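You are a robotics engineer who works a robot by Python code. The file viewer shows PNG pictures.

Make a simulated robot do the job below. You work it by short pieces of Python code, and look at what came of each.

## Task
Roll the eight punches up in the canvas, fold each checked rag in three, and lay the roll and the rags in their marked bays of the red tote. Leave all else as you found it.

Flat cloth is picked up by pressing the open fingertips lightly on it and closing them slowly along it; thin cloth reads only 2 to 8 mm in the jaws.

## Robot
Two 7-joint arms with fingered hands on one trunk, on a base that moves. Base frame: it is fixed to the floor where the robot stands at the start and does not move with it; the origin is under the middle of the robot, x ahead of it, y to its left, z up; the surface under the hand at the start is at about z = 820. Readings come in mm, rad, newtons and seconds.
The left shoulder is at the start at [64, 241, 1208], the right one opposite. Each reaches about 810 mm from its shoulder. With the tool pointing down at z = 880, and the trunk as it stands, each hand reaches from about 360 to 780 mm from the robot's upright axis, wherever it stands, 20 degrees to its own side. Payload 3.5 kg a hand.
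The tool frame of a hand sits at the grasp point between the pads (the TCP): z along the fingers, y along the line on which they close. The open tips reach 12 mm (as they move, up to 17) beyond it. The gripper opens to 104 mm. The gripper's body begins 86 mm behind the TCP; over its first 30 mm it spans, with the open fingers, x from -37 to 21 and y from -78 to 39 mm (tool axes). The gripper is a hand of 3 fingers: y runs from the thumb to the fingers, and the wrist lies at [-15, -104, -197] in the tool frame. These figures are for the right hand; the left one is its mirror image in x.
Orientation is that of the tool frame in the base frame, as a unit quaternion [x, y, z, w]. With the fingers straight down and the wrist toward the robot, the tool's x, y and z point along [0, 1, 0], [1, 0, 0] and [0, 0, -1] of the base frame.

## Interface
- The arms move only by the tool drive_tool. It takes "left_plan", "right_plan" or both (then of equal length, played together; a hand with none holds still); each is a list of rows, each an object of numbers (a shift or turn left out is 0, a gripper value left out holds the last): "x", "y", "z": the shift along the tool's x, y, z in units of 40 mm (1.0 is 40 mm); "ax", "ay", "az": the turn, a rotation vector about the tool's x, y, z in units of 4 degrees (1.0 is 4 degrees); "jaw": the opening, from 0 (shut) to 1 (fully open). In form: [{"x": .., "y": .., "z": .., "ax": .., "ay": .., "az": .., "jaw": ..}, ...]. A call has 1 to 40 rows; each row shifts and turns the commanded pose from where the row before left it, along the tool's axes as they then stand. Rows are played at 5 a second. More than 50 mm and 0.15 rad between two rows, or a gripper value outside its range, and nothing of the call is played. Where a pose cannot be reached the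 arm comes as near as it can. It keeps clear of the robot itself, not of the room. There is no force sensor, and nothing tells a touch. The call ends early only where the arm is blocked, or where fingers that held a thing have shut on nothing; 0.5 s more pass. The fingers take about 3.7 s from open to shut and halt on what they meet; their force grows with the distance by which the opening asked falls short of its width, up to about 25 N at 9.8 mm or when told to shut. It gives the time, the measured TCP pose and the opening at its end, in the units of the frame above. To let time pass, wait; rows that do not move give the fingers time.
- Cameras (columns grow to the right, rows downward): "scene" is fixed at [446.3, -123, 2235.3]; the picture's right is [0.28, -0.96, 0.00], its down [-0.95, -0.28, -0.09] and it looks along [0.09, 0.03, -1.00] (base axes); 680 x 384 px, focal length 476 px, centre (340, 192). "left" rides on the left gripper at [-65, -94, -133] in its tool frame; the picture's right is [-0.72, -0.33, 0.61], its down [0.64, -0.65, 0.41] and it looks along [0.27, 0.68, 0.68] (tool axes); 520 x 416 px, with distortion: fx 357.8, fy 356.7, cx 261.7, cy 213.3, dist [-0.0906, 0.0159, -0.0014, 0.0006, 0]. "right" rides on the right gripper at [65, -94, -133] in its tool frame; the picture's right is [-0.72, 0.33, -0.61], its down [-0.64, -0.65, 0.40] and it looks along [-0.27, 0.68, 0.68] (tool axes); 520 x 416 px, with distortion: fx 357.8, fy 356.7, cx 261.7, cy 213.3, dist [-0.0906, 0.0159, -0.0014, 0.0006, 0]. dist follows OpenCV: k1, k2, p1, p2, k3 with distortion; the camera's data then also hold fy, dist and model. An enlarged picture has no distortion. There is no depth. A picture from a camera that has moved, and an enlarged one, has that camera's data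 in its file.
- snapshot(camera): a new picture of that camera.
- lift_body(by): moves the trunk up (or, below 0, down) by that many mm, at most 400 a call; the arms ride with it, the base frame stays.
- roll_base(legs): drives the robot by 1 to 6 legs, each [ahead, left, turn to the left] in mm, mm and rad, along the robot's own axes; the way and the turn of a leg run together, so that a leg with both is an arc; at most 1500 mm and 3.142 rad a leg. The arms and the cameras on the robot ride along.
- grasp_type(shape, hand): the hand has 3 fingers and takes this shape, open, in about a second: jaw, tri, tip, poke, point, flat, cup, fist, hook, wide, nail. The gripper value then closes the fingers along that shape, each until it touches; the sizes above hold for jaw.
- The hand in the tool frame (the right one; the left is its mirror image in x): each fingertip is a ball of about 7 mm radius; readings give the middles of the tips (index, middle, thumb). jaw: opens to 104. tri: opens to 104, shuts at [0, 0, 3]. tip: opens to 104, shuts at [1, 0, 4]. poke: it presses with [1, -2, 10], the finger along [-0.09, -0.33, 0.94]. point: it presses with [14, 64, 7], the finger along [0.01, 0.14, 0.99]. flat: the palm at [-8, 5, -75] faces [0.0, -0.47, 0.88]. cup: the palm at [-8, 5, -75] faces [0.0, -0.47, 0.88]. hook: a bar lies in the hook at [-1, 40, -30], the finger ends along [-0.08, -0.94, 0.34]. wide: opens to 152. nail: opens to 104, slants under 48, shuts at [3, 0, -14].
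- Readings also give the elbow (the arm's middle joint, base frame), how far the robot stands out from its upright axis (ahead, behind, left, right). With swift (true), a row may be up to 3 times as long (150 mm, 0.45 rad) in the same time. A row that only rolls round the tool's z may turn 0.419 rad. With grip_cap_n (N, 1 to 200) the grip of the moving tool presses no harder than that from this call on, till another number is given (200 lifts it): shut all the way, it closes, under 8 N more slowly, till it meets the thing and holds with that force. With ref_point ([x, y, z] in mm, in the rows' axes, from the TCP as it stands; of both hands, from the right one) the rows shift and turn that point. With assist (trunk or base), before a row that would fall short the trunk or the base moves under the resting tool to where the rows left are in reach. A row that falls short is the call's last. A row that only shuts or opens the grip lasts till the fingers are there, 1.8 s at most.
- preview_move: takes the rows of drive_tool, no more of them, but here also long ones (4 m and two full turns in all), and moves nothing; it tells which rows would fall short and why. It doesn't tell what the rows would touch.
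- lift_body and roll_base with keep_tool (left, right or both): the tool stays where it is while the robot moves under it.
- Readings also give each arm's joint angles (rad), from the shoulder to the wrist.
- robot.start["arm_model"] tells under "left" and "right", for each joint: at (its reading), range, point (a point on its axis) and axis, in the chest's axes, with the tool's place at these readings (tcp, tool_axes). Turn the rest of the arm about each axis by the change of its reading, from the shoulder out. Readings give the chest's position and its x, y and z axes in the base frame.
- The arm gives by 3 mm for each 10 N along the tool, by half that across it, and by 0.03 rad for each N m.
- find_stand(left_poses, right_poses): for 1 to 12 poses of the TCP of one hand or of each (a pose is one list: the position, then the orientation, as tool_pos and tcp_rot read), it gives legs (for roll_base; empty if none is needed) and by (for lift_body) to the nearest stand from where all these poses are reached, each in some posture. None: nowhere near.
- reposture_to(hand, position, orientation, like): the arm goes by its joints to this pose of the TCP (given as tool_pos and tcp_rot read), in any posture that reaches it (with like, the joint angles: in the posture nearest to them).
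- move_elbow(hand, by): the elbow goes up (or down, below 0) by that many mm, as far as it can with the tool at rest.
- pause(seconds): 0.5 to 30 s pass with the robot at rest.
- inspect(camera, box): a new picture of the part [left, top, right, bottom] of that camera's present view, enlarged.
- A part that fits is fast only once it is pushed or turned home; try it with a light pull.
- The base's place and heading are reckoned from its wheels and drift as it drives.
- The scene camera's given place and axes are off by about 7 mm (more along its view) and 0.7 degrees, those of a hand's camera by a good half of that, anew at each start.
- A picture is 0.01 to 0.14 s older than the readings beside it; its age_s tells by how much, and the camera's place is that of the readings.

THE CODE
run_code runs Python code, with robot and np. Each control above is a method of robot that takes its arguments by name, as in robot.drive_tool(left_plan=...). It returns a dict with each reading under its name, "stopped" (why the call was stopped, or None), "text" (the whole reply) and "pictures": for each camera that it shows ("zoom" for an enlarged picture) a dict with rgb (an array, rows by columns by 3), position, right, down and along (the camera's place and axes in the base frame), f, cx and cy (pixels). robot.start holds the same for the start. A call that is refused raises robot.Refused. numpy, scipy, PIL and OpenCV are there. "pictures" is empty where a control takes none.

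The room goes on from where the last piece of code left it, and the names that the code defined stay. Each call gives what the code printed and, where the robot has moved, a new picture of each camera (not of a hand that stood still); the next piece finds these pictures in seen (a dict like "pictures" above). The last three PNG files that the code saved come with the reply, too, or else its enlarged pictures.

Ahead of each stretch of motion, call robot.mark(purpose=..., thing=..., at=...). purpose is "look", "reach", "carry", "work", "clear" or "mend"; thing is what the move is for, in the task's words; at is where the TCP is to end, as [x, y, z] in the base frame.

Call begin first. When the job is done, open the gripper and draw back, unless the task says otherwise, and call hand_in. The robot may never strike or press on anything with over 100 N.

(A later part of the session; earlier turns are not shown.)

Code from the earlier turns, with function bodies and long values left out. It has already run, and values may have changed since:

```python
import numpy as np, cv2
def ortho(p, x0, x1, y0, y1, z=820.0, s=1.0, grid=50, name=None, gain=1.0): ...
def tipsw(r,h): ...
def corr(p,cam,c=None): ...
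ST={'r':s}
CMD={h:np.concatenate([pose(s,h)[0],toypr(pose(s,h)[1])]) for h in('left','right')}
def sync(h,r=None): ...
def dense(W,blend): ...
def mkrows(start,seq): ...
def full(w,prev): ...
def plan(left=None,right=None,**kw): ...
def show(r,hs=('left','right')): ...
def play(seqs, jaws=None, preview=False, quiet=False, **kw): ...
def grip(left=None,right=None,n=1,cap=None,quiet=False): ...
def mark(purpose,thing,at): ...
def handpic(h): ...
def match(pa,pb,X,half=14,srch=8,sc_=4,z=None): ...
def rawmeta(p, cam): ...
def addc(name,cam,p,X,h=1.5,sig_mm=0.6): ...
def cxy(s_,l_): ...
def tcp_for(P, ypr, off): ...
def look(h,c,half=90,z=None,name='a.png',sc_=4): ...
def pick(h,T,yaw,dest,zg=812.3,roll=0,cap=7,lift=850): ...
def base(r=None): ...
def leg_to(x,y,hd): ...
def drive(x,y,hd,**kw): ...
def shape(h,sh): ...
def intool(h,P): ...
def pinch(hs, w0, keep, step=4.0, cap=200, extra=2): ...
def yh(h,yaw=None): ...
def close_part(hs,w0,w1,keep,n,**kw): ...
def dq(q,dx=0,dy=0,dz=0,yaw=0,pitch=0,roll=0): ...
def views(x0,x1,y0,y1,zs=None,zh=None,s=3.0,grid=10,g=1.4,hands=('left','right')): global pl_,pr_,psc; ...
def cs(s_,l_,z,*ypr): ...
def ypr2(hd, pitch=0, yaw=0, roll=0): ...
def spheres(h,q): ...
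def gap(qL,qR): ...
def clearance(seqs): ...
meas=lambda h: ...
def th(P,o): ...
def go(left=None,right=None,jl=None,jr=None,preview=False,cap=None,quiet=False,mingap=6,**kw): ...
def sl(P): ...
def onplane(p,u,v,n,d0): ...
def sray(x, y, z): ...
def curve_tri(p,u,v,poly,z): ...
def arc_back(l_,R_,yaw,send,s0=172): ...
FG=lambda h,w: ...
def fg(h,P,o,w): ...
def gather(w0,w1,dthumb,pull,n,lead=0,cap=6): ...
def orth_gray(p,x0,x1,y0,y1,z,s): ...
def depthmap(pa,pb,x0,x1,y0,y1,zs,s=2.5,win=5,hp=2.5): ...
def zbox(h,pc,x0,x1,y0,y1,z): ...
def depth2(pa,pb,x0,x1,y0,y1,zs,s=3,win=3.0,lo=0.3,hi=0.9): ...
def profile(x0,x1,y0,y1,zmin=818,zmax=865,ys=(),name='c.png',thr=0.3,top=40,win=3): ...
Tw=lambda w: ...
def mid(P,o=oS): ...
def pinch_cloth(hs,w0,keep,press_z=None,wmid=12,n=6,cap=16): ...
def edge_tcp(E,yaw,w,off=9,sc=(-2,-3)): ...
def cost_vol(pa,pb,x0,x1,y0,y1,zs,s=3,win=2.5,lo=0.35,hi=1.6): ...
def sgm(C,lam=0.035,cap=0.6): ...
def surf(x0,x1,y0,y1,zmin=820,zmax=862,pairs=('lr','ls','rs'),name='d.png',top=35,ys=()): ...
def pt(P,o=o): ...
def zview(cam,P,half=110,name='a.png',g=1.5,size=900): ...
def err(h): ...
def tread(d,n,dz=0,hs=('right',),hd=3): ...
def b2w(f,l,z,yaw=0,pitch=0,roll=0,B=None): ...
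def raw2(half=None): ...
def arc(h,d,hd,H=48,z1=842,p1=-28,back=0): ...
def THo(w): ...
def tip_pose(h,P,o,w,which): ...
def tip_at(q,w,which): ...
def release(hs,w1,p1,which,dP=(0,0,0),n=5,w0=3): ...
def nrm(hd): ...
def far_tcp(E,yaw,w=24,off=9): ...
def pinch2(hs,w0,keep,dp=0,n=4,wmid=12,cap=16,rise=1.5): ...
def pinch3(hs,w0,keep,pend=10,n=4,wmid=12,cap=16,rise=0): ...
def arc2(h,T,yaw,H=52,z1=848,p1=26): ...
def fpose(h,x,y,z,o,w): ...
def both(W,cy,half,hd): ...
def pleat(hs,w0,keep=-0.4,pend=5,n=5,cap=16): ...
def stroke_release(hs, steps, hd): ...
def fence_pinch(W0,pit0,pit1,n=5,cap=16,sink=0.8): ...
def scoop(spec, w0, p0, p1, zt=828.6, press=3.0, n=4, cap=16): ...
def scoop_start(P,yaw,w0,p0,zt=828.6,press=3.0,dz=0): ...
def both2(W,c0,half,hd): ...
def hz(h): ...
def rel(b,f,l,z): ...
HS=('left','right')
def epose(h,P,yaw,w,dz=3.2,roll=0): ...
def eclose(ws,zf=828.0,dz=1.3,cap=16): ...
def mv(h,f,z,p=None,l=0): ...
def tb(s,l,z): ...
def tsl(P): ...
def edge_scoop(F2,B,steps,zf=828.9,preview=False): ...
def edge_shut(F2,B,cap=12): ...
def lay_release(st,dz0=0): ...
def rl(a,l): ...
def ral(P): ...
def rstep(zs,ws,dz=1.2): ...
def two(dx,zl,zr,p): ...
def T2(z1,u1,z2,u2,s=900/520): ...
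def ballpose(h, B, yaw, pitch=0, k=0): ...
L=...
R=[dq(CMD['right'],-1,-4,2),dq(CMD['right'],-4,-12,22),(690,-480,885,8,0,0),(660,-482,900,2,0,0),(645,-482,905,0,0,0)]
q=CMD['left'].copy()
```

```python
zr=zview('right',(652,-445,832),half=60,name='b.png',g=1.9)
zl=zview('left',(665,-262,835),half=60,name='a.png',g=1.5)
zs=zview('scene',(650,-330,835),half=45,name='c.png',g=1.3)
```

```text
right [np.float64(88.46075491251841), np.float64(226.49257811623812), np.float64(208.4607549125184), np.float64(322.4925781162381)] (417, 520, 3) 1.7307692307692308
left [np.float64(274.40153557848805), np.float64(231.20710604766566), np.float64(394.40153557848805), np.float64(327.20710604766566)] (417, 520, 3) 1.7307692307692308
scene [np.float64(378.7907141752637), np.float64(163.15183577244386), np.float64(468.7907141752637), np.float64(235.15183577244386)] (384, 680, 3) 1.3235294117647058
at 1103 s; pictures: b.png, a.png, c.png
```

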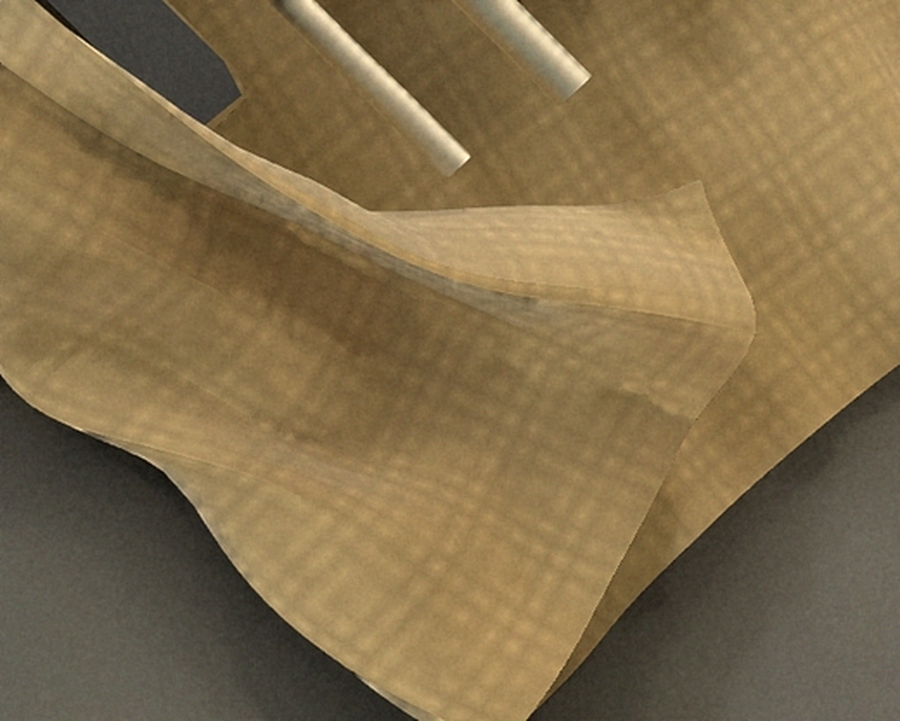

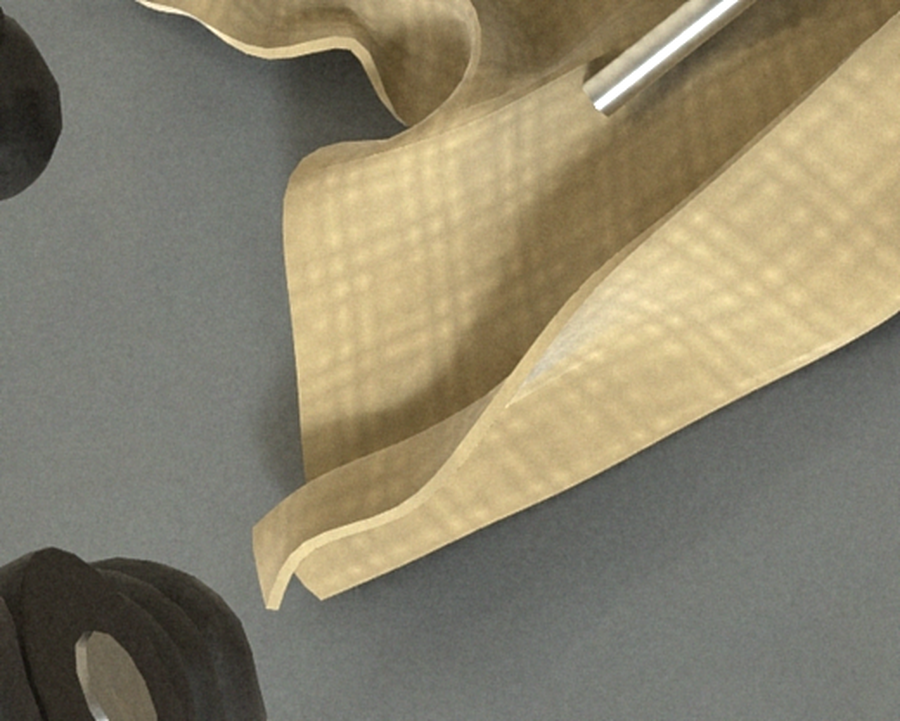

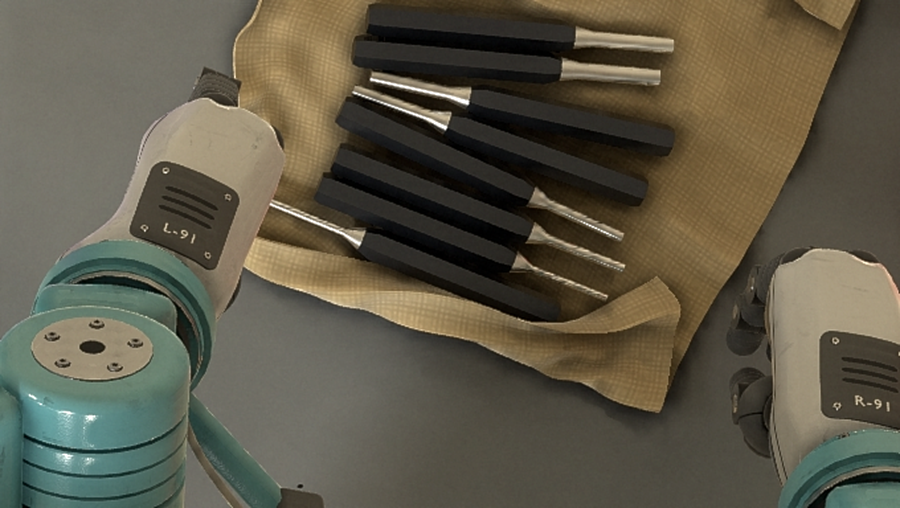

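```python
print(CMD)
mark('reach','canvas near edge',(655,-255,838))
go(left=[(654,-254,872,-14,0,0)],right=[(660,-452,872,-6,0,0)],jr=30,v=14)
zr2=zview('right',(652,-445,832),half=70,name='b.png',g=1.9)
zl2=zview('left',(660,-258,835),half=70,name='a.png',g=1.5)
```

```text
{'left': array([ 650., -250.,  900.,  -10.,    0.,    0.]), 'right': array([ 645., -482.,  905.,    0.,    0.,    0.])}
L t 1104.1 pos [ 653.1 -252.4  870.8] ypr [-14.   -0.2  -0. ] err [-0.9  1.6 -1.2] w 29.6 el [434.0, 32.0, 1129.0] q [1.33, 0.87, -1.65, 2.12, 0.58, -1.07, 1.17]
R t 1104.1 pos [ 661.1 -451.8  871.8] ypr [-5.9 -0.1 -0.1] err [ 1.1  0.2 -0.2] w 28.8 el [578.0, -731.0, 1113.0] q [1.38, 0.36, -1.72, 1.97, 0.58, -1.64, 1.86]
right [np.float64(131.99573670000797), np.float64(255.24174850644516), np.float64(271.99573670000797), np.float64(367.24174850644516)] (417, 520, 3) 1.7307692307692308
left [np.float64(240.13560839426077), np.float64(228.68455094050267), np.float64(380.13560839426077), np.float64(340.6845509405027)] (417, 520, 3) 1.7307692307692308
at 1104 s; pictures: scene, right, left, b.png, a.png
```

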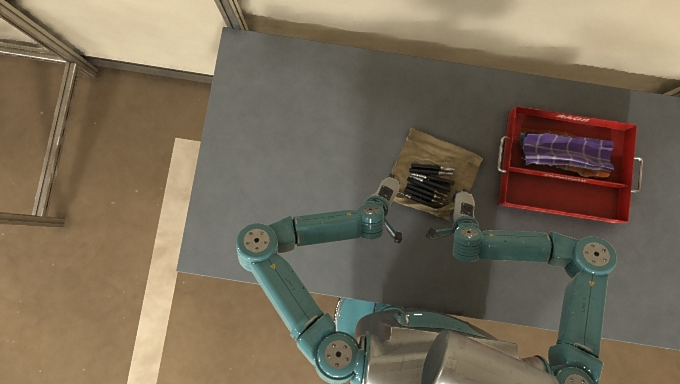

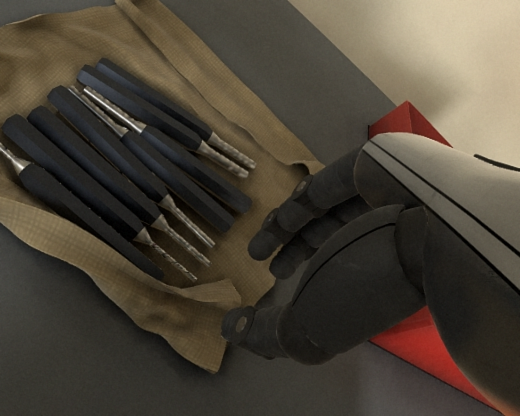

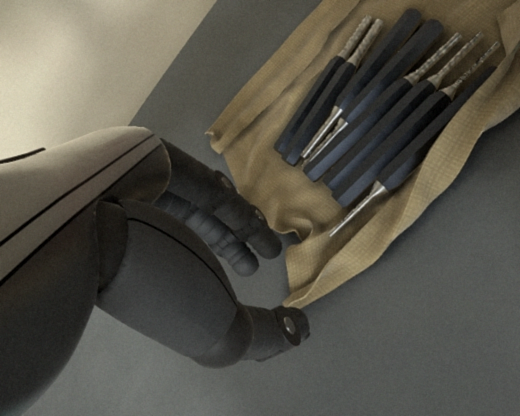

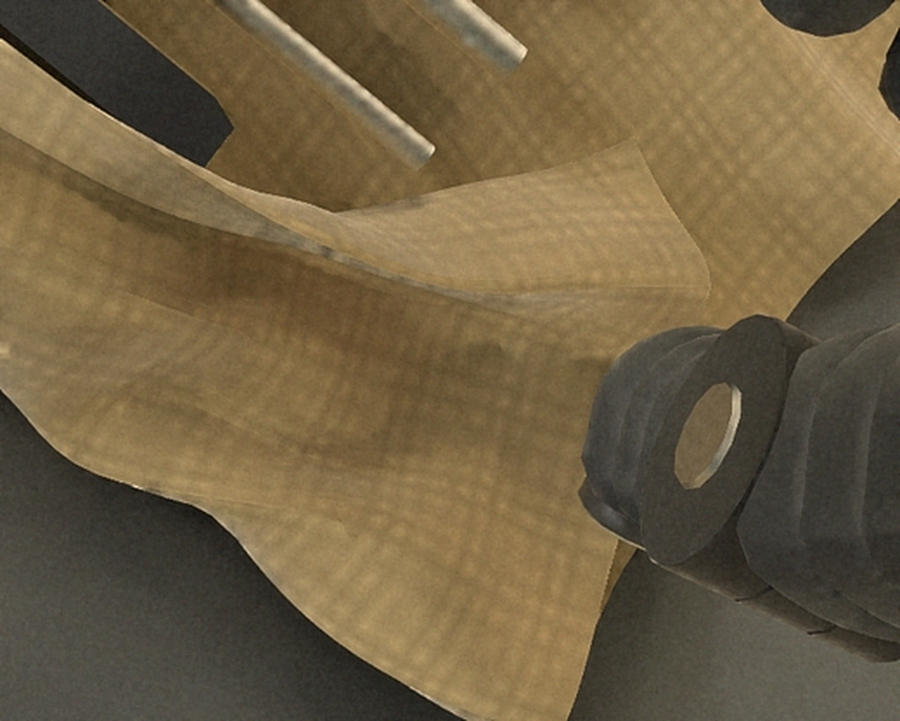

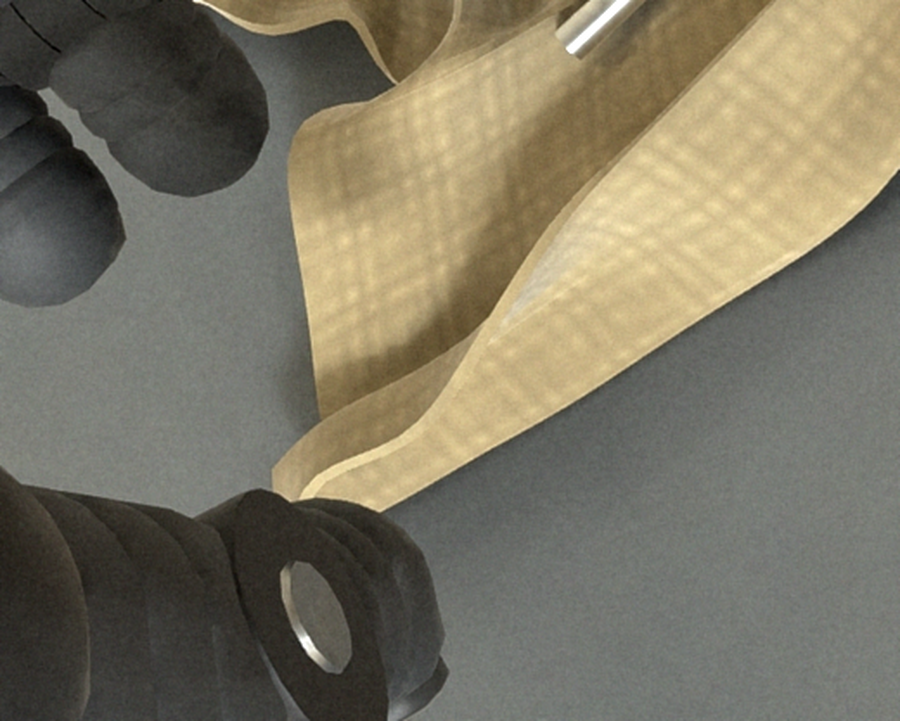

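```python
print('R corner',T2(zr,(701,181),zr2,(637,140)),'R bend',T2(zr,(754,330),zr2,(708,290)),'R edge',T2(zr,(372,211),zr2,(335,213)),'tip7',T2(zr,(462,165),zr2,(427,160)))
print('L top',T2(zl,(415,500),zl2,(412,432)),'L fold',T2(zl,(254,526),zl2,(274,468)),'tip8',T2(zl,(595,100),zl2,(567,45)),'bump',T2(zl,(300,160),zl2,(303,122)))
```

```text
R corner (array([ 680.7, -454.1,  831.3]), [0.2, 0.2]) R bend (array([ 669.1, -465.2,  834.6]), [0.4, 0.4]) R edge (array([ 663. , -432. ,  821.4]), [0.5, 0.5]) tip7 (array([ 667.7, -435.3,  829.9]), [0.2, 0.2])
L top (array([ 656.8, -251.9,  836.6]), [0.3, 0.3]) L fold (array([ 670.3, -237.8,  830. ]), [0.0, 0.0]) tip8 (array([ 674.4, -286.3,  830.7]), [0.1, 0.1]) bump (array([ 691. , -263.9,  833.8]), [0.0, 0.0])
at 1104 s; pictures: none, as the robot has not moved
```

```python
qR=tip_pose('right',[647,-451,828.6],(-5,1.0,0),34,'t')
qL=np.array([660,-255.5,836.5,-17,-1,0])
print(np.round(qR,1),np.round(tip_at(qR,34,'f'),1))
go(left=[dq(qL,0,0,10),qL],right=[dq(qR,0,0,10),qR],jr=34,v=10,v1=2.5,blend=6,quiet=True)
for h in HS: print(np.round(tipsw(ST['r'],h),1).tolist(),np.round(err(h),1))
seqs={'left':np.array([qL]*4),'right':np.array([dq(qR,*(-yh('right')*0.9*11*k/4),0.25*k) for k in(1,2,3,4)])}
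play(seqs,{'left':{k:30-4.5*(k+1) for k in range(4)},'right':{k:34-5.5*(k+1) for k in range(4)}},quiet=True,grip_cap_n=20)
play({'left':np.array([dq(CMD['left'],0,0,1)]*3),'right':np.array([dq(CMD['right'],-2,0,1.5)]*3)},{h:{0:0} for h in HS},grip_cap_n=20,quiet=True)
mark('work','canvas near edge',(665,-260,862))
go(left=[dq(CMD['left'],-2,0,14)],right=[dq(CMD['right'],-2,0,16)],v=7)
for h in HS: print(ST['r'][h+'_fingertips'])
raw2(100)
```

```text
[ 670.9 -453.1  831.5   -5.     1.     0. ] [ 694.8 -455.2  828.4]
[[678.3, -265.9, 830.6], [684.0, -250.1, 831.7], [638.6, -247.5, 833.3]] [-0.3  1.2 -1. ]
[[697.2, -449.8, 828.8], [695.1, -466.1, 829.0], [647.7, -451.2, 830.6]] [1.4 0.3 1.8]
L t 1109.8 pos [ 658.6 -254.   851. ] ypr [-17.   -1.1  -0.1] err [ 0.6  1.5 -0.5] w 0.0 el [438.0, 28.0, 1124.0] q [1.32, 0.85, -1.69, 2.05, 0.59, -0.99, 1.11]
R t 1109.8 pos [ 658.3 -452.   849.4] ypr [-5.2  0.8  0. ] err [ 1.3  0.2 -0.6] w 7.6 el [574.0, -731.0, 1100.0] q [1.34, 0.36, -1.76, 1.95, 0.51, -1.61, 1.88]
[[-6.3, 3.1, 4.3], [7.2, 0.4, 3.6], [-0.4, -3.7, 4.3]]
[[5.0, 10.1, 3.7], [-10.3, 7.1, 2.3], [0.9, -2.8, 0.0]]
left [np.float64(172.36037902590732), np.float64(202.9471149968045), np.float64(372.3603790259073), np.float64(362.9471149968045)] (417, 520, 3) 1.3461538461538463
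right [np.float64(158.2310846955922), np.float64(203.9767552590207), np.float64(358.2310846955922), np.float64(363.9767552590207)] (417, 520, 3) 1.3461538461538463
at 1110 s; pictures: scene, right, left, a.png, b.png
```

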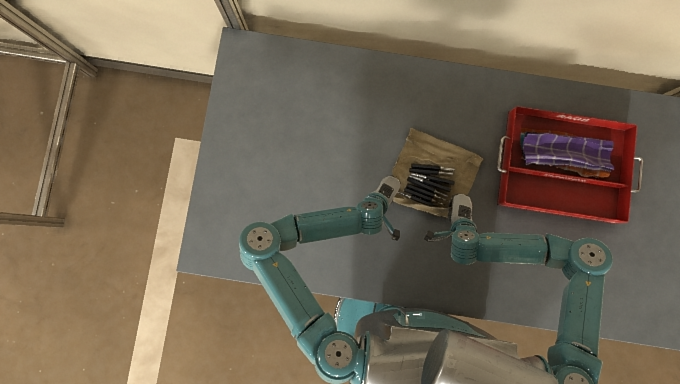

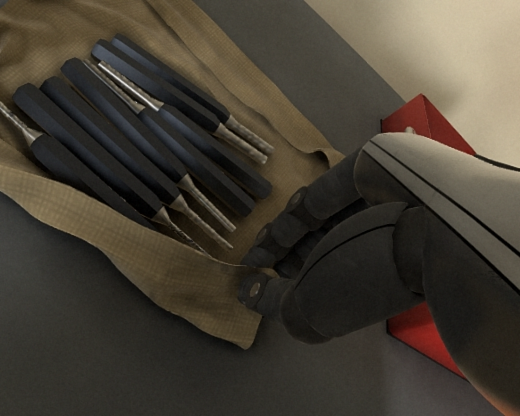

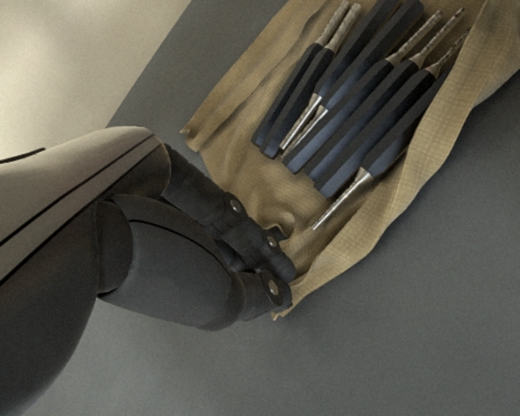

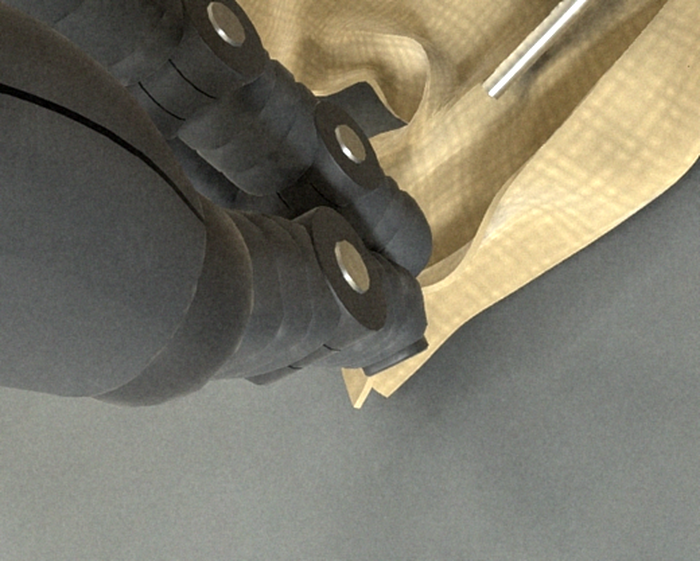

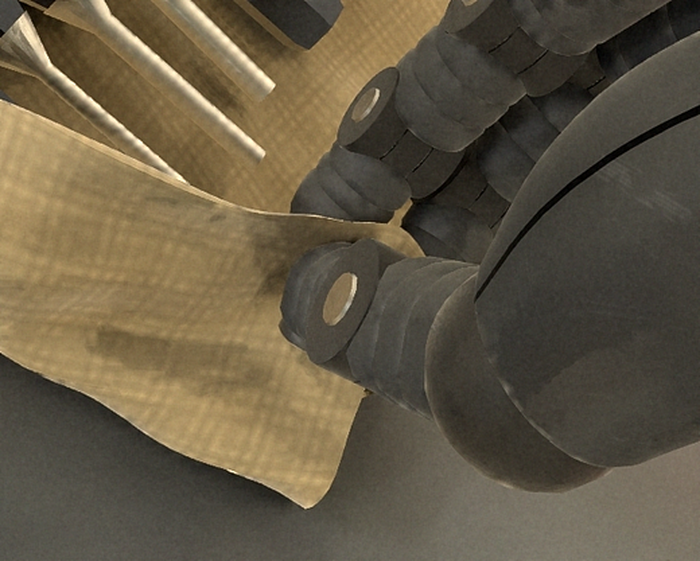

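```python
mark('mend','canvas near edge',(658,-256,833))
go(left=[(657,-256,852,-17,0,0)],jl=30,v=3,quiet=True); grip(left=30,n=2,quiet=True)
pl_=corr(robot.snapshot(camera='left')['pictures']['left'],'left')
ortho(pl_,620,720,-330,-210,z=830,s=7,grid=10,name='a.png',gain=1.4); print(np.round(tipsw(ST['r'],'left'),1))
```

```text
[[ 677.2 -267.6  846.5]
 [ 682.5 -250.6  847.1]
 [ 636.  -248.8  847.9]]
at 1112 s; pictures: scene, left, a.png
```

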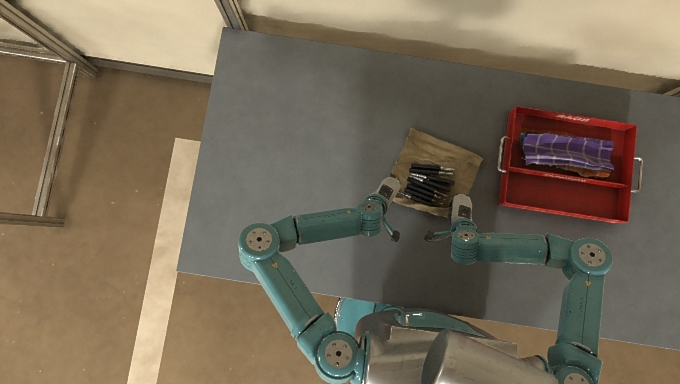

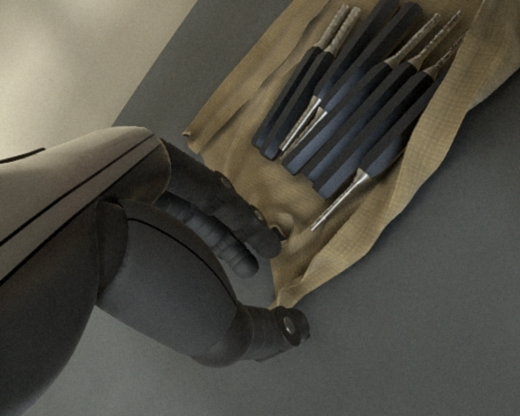

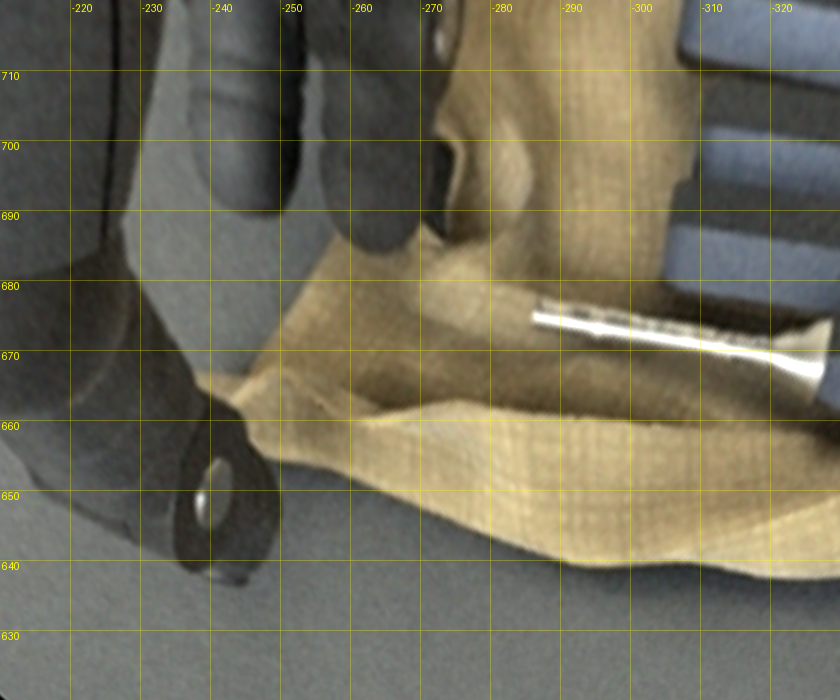

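```python
qL=tip_pose('left',[634,-257.5,828.6],(-17,3.5,0),30,'t'); print(np.round(qL,1),np.round(tip_at(qL,30,'f'),1))
go(left=[dq(qL,0,0,10),qL],v=9,v1=2.5,blend=6,quiet=True)
print(np.round(tipsw(ST['r'],'left'),1).tolist(),np.round(err('left'),1))
close_part(['left'],30,12,{'left':0.0},4,quiet=True,grip_cap_n=20)
play({'left':np.array([dq(CMD['left'],0,0,1)]*3)},{'left':{0:0}},grip_cap_n=20,quiet=True)
mark('work','canvas near edge',(655,-262,850))
go(left=[dq(CMD['left'],0,2,16)],v=7)
for h in HS: print(ST['r'][h+'_fingertips'])
raw2(100)
```

```text
[ 654.9 -263.9  832.4  -17.     3.5    0. ] [ 676.1 -270.4  830.3]
[[675.7, -275.8, 831.0], [681.0, -258.7, 831.7], [634.5, -257.0, 829.7]] [0.7 1.1 1.7]
[[-5.6, 8.0, 2.6], [10.3, 9.9, 3.0], [-1.5, -6.0, 1.0]]
L t 1116.4 pos [ 654.8 -260.5  848.2] ypr [-17.    3.7  -0. ] err [-0.1  1.4 -1.2] w 3.2 el [429.0, 31.0, 1111.0] q [1.25, 0.87, -1.66, 2.1, 0.43, -0.99, 1.19]
[[-7.9, 7.1, 3.2], [10.4, 3.9, 1.6], [-2.7, -4.3, 0.5]]
[[5.0, 10.1, 3.7], [-10.3, 7.1, 2.3], [0.9, -2.8, 0.0]]
left [np.float64(171.79688750987532), np.float64(203.11991081760732), np.float64(371.7968875098753), np.float64(363.1199108176073)] (417, 520, 3) 1.3461538461538463
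right [np.float64(158.0117757587778), np.float64(203.94343433332926), np.float64(358.0117757587778), np.float64(363.94343433332926)] (417, 520, 3) 1.3461538461538463
at 1116 s; pictures: scene, left, a.png, b.png
```

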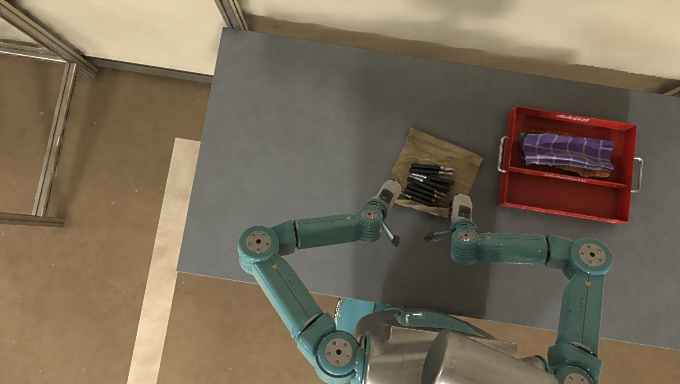

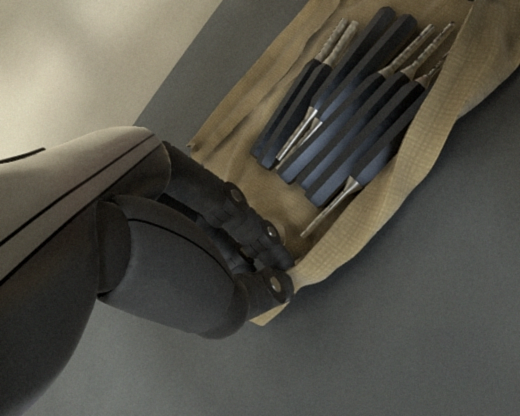

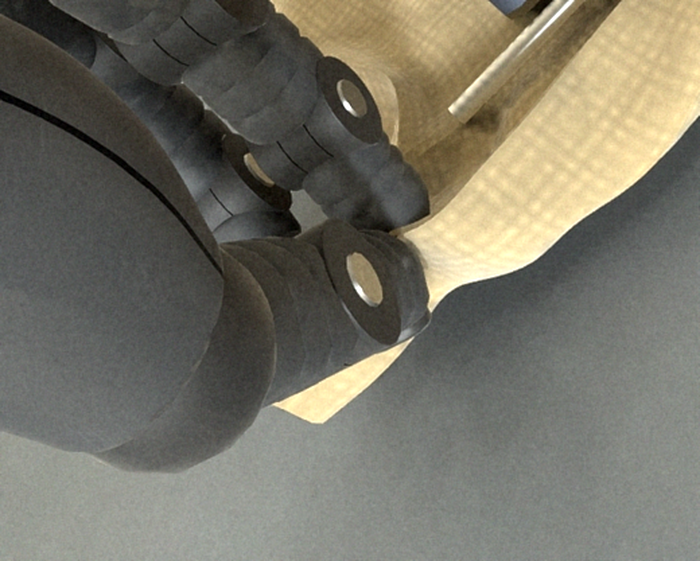

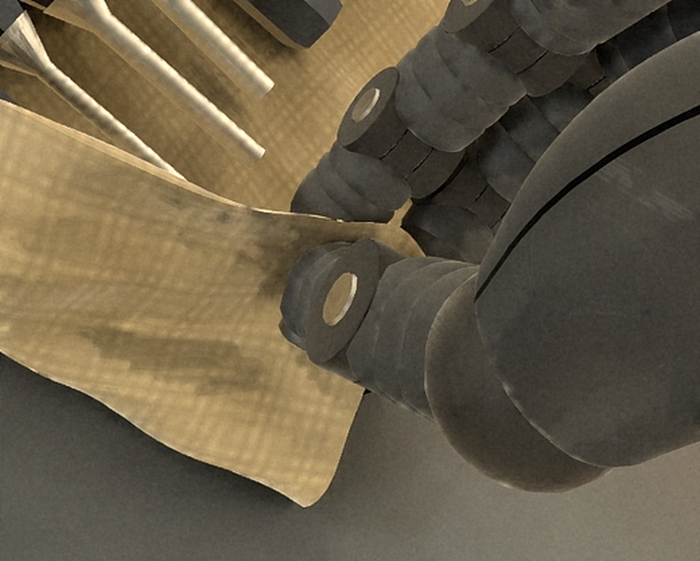

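```python
hd=-8.0
def rp(s,z,p=0,half=96,dl=0,dr=0):
    M=np.array([660,-360.])+nrm(hd)*s; t=nrm(hd+90)
    return (*(M+t*half+nrm(hd)*dl),z,hd-5,p,0),(*(M-t*half+nrm(hd)*dr),z,hd+4,p,0)
W=[rp(5,868),rp(33,886),rp(60,902)]
mark('work','roll punches in canvas',W[-1][0][:3])
go(left=[w[0] for w in W],right=[w[1] for w in W],v=8,v0=4,v1=3,cap=25)
for h in HS: print(ST['r'][h+'_fingertips'])
views(620,900,-540,-220,zs=832,zh=835,s=3.0)
```

```text
L t 1119.4 pos [ 732.6 -272.   900.6] ypr [-13.3   0.1  -0.2] err [-0.2  1.3 -1.4] w 0.0 el [478.0, -5.0, 1143.0] q [1.43, 0.7, -1.6, 1.84, 0.78, -1.03, 1.03]
R t 1119.4 pos [ 707.4 -463.2  901.8] ypr [-3.9 -0.2 -0.1] err [ 1.3  0.2 -0.2] w 0.0 el [581.0, -747.0, 1137.0] q [1.45, 0.42, -1.67, 1.89, 0.66, -1.54, 1.71]
[[-5.8, 5.4, 4.7], [11.4, 1.7, 0.4], [-1.1, -0.7, -0.4]]
[[8.4, 8.8, 4.2], [-10.7, 2.4, 1.8], [1.5, -3.6, 0.8]]
[ 627.  -312.2 1033.2] [ 614.6 -388.9 1039.1]
at 1120 s; pictures: scene, right, left, c.png, a.png, b.png
```

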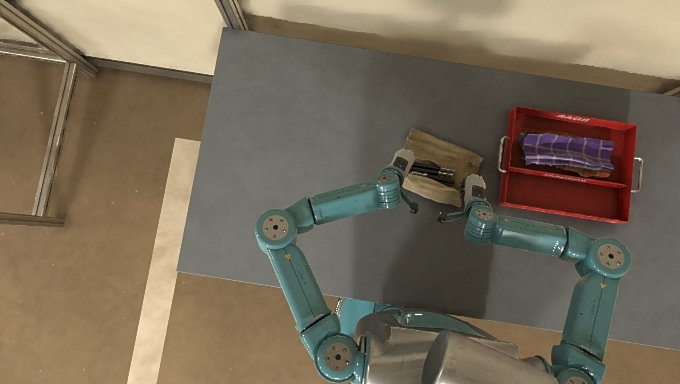

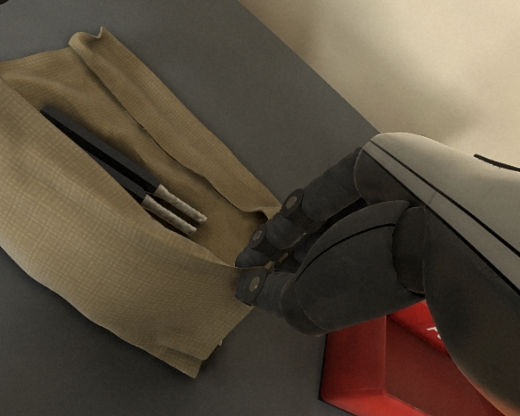

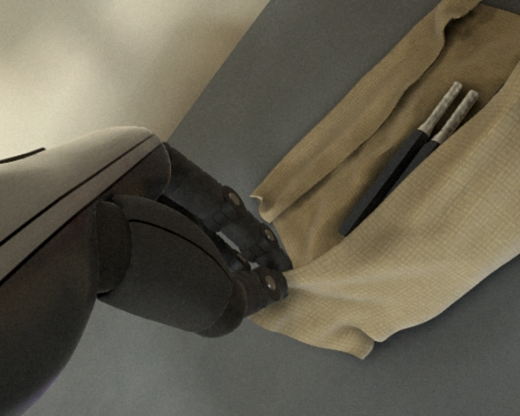

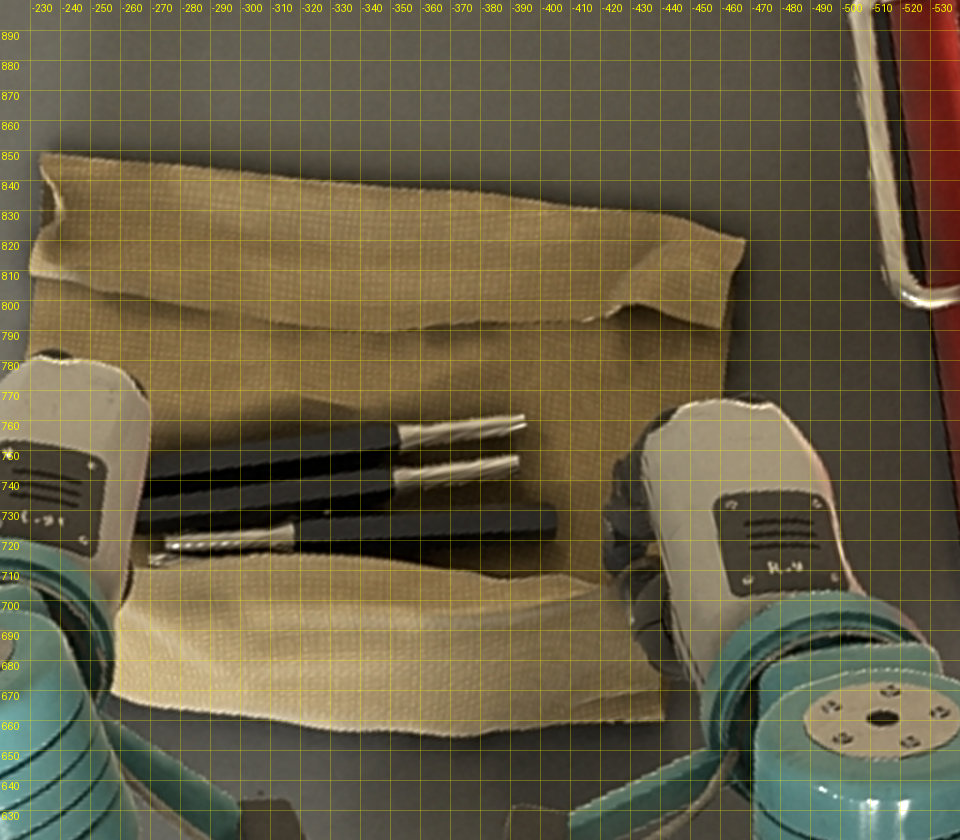

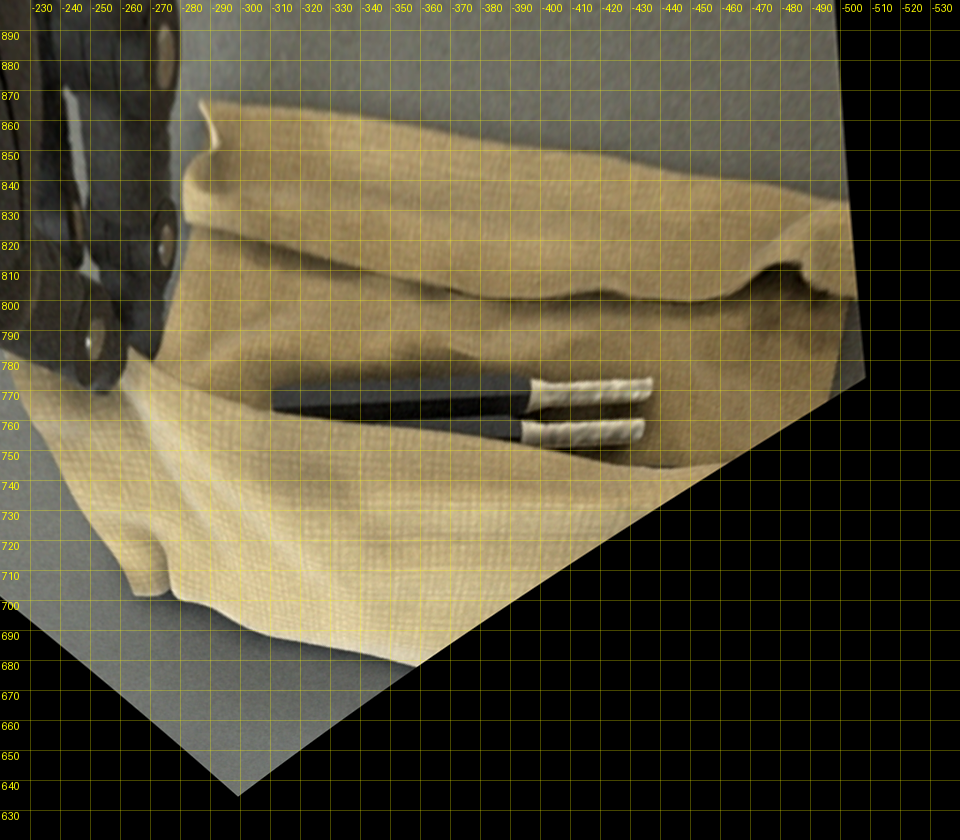

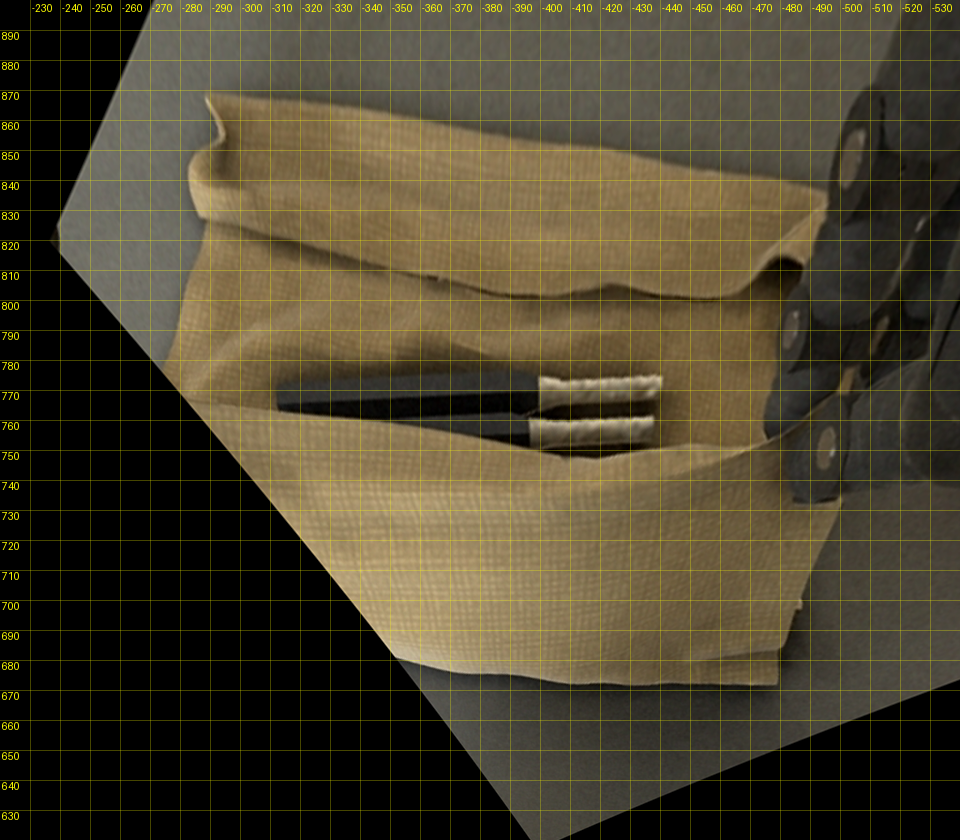

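```python
W=[rp(76,911,dr=3),rp(92,920,dr=6)]
mark('work','roll punches in canvas',W[-1][0][:3])
go(left=[w[0] for w in W],right=[w[1] for w in W],v=7,v0=4,v1=3,cap=25)
for h in HS: print(ST['r'][h+'_fingertips'])
views(620,900,-540,-220,zs=832,zh=835,s=3.0)
```

```text
L t 1121.7 pos [ 765.  -276.5  919.3] ypr [-13.3   0.3  -0.2] err [ 0.5  1.2 -0.7] w 0.0 el [493.0, -21.0, 1152.0] q [1.48, 0.63, -1.57, 1.7, 0.87, -1.02, 0.94]
R t 1121.7 pos [ 744.2 -468.3  919.8] ypr [-3.9 -0.2 -0.1] err [ 0.5  0.4 -0.2] w 0.0 el [583.0, -748.0, 1148.0] q [1.49, 0.42, -1.62, 1.78, 0.71, -1.48, 1.59]
[[-5.8, 5.4, 4.7], [11.4, 1.7, 0.4], [-1.1, -0.7, -0.4]]
[[8.4, 8.8, 4.2], [-10.7, 2.4, 1.8], [1.5, -3.6, 0.8]]
[ 659.4 -316.6 1051.8] [ 651.7 -394.2 1057.1]
at 1122 s; pictures: scene, right, left, c.png, a.png, b.png
```

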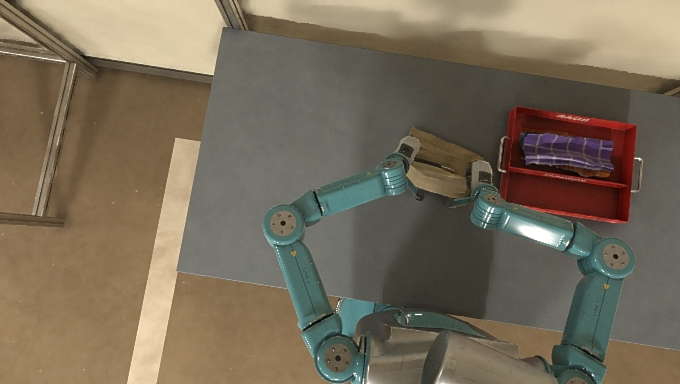

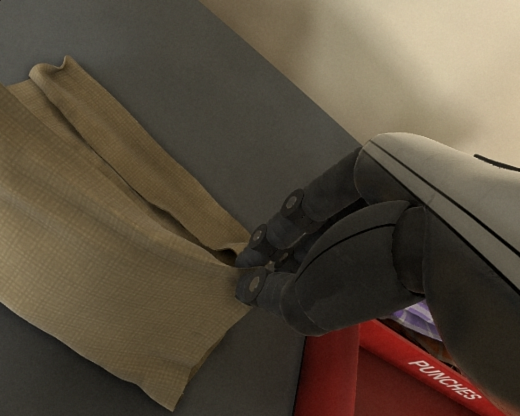

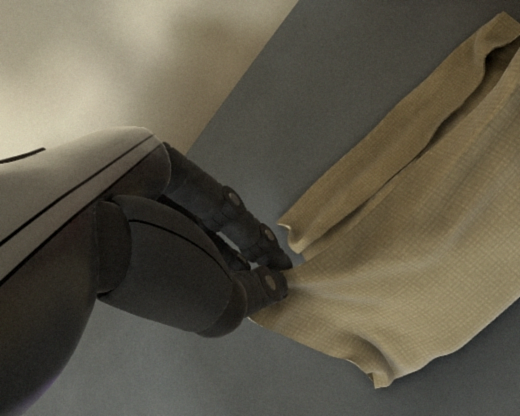

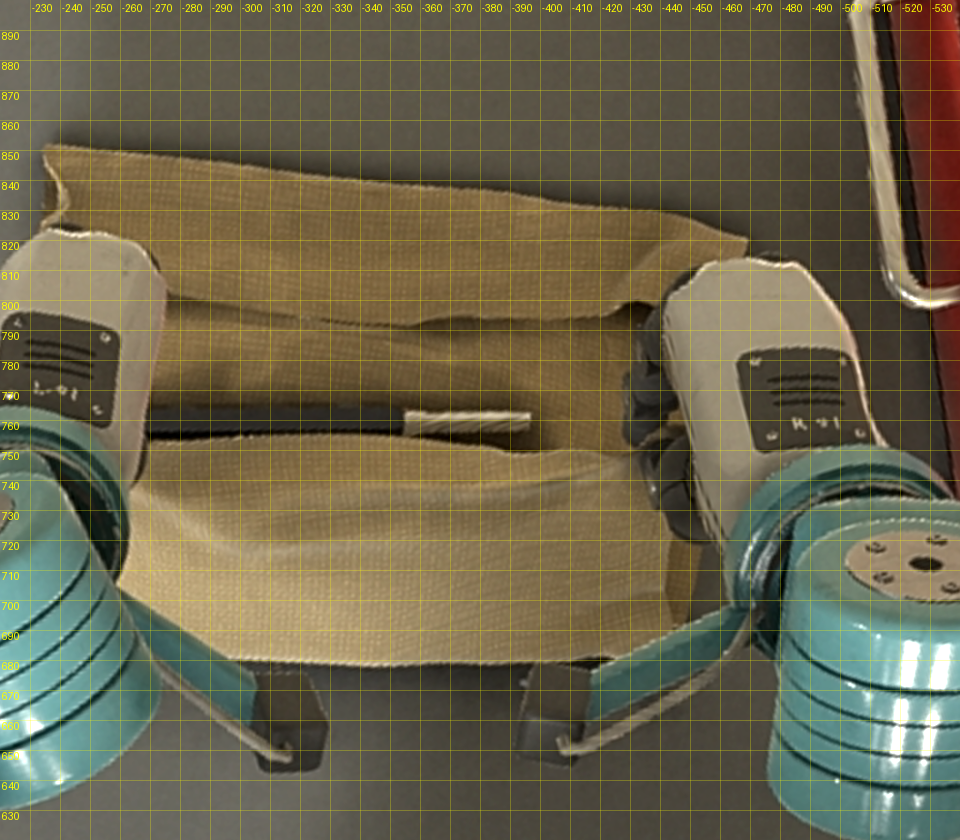

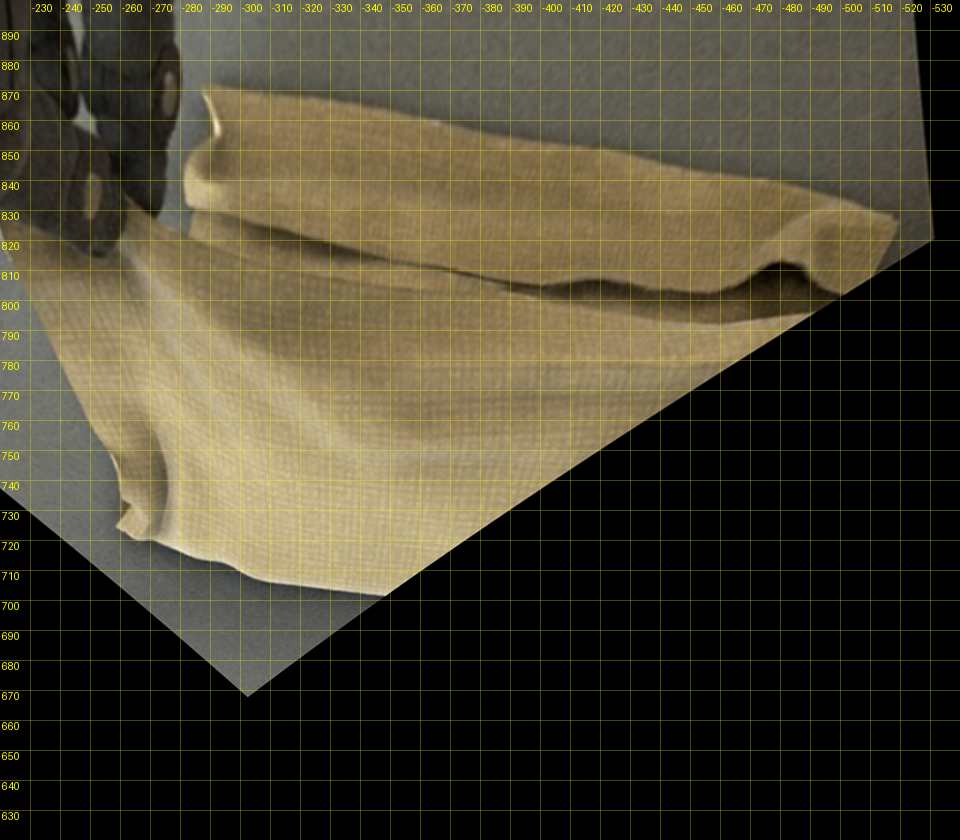

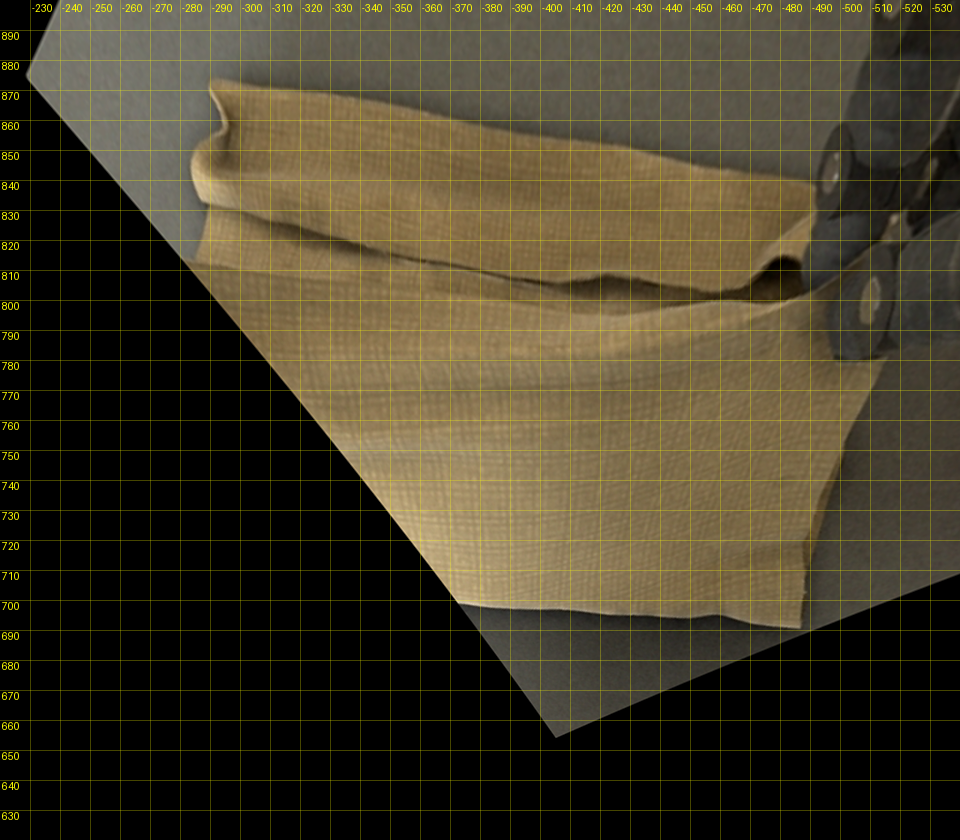

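```python
W=[rp(108,893,6,dr=8),rp(118,868,14,dr=11),rp(119,845,20,dr=12)]
mark('work','roll punches in canvas',W[-1][0][:3])
go(left=[w[0] for w in W],right=[w[1] for w in W],v=10,v0=4,v1=3,cap=25)
for h in HS: print(ST['r'][h+'_fingertips'])
views(620,900,-540,-220,zs=835,zh=838,s=3.0)
```

```text
L t 1124.8 pos [ 790.9 -279.7  844.3] ypr [-13.3  20.2  -0.1] err [-0.3  1.8 -0.7] w 0.0 el [460.0, -22.0, 1073.0] q [1.14, 0.64, -1.52, 1.65, 0.12, -0.74, 1.29]
R t 1124.8 pos [ 776.5 -472.4  845.1] ypr [-3.8 19.8 -0.1] err [0.1 0.9 0.1] w 0.0 el [571.0, -734.0, 1098.0] q [1.33, 0.36, -1.84, 1.68, 0.16, -1.4, 1.86]
[[-5.8, 5.4, 4.7], [11.4, 1.7, 0.4], [-1.1, -0.7, -0.4]]
[[8.4, 8.8, 4.2], [-10.7, 2.4, 1.8], [1.5, -3.6, 0.8]]
[ 646.7 -311.1  936.1] [ 643.1 -396.1  941.1]
at 1125 s; pictures: scene, right, left, c.png, a.png, b.png
```

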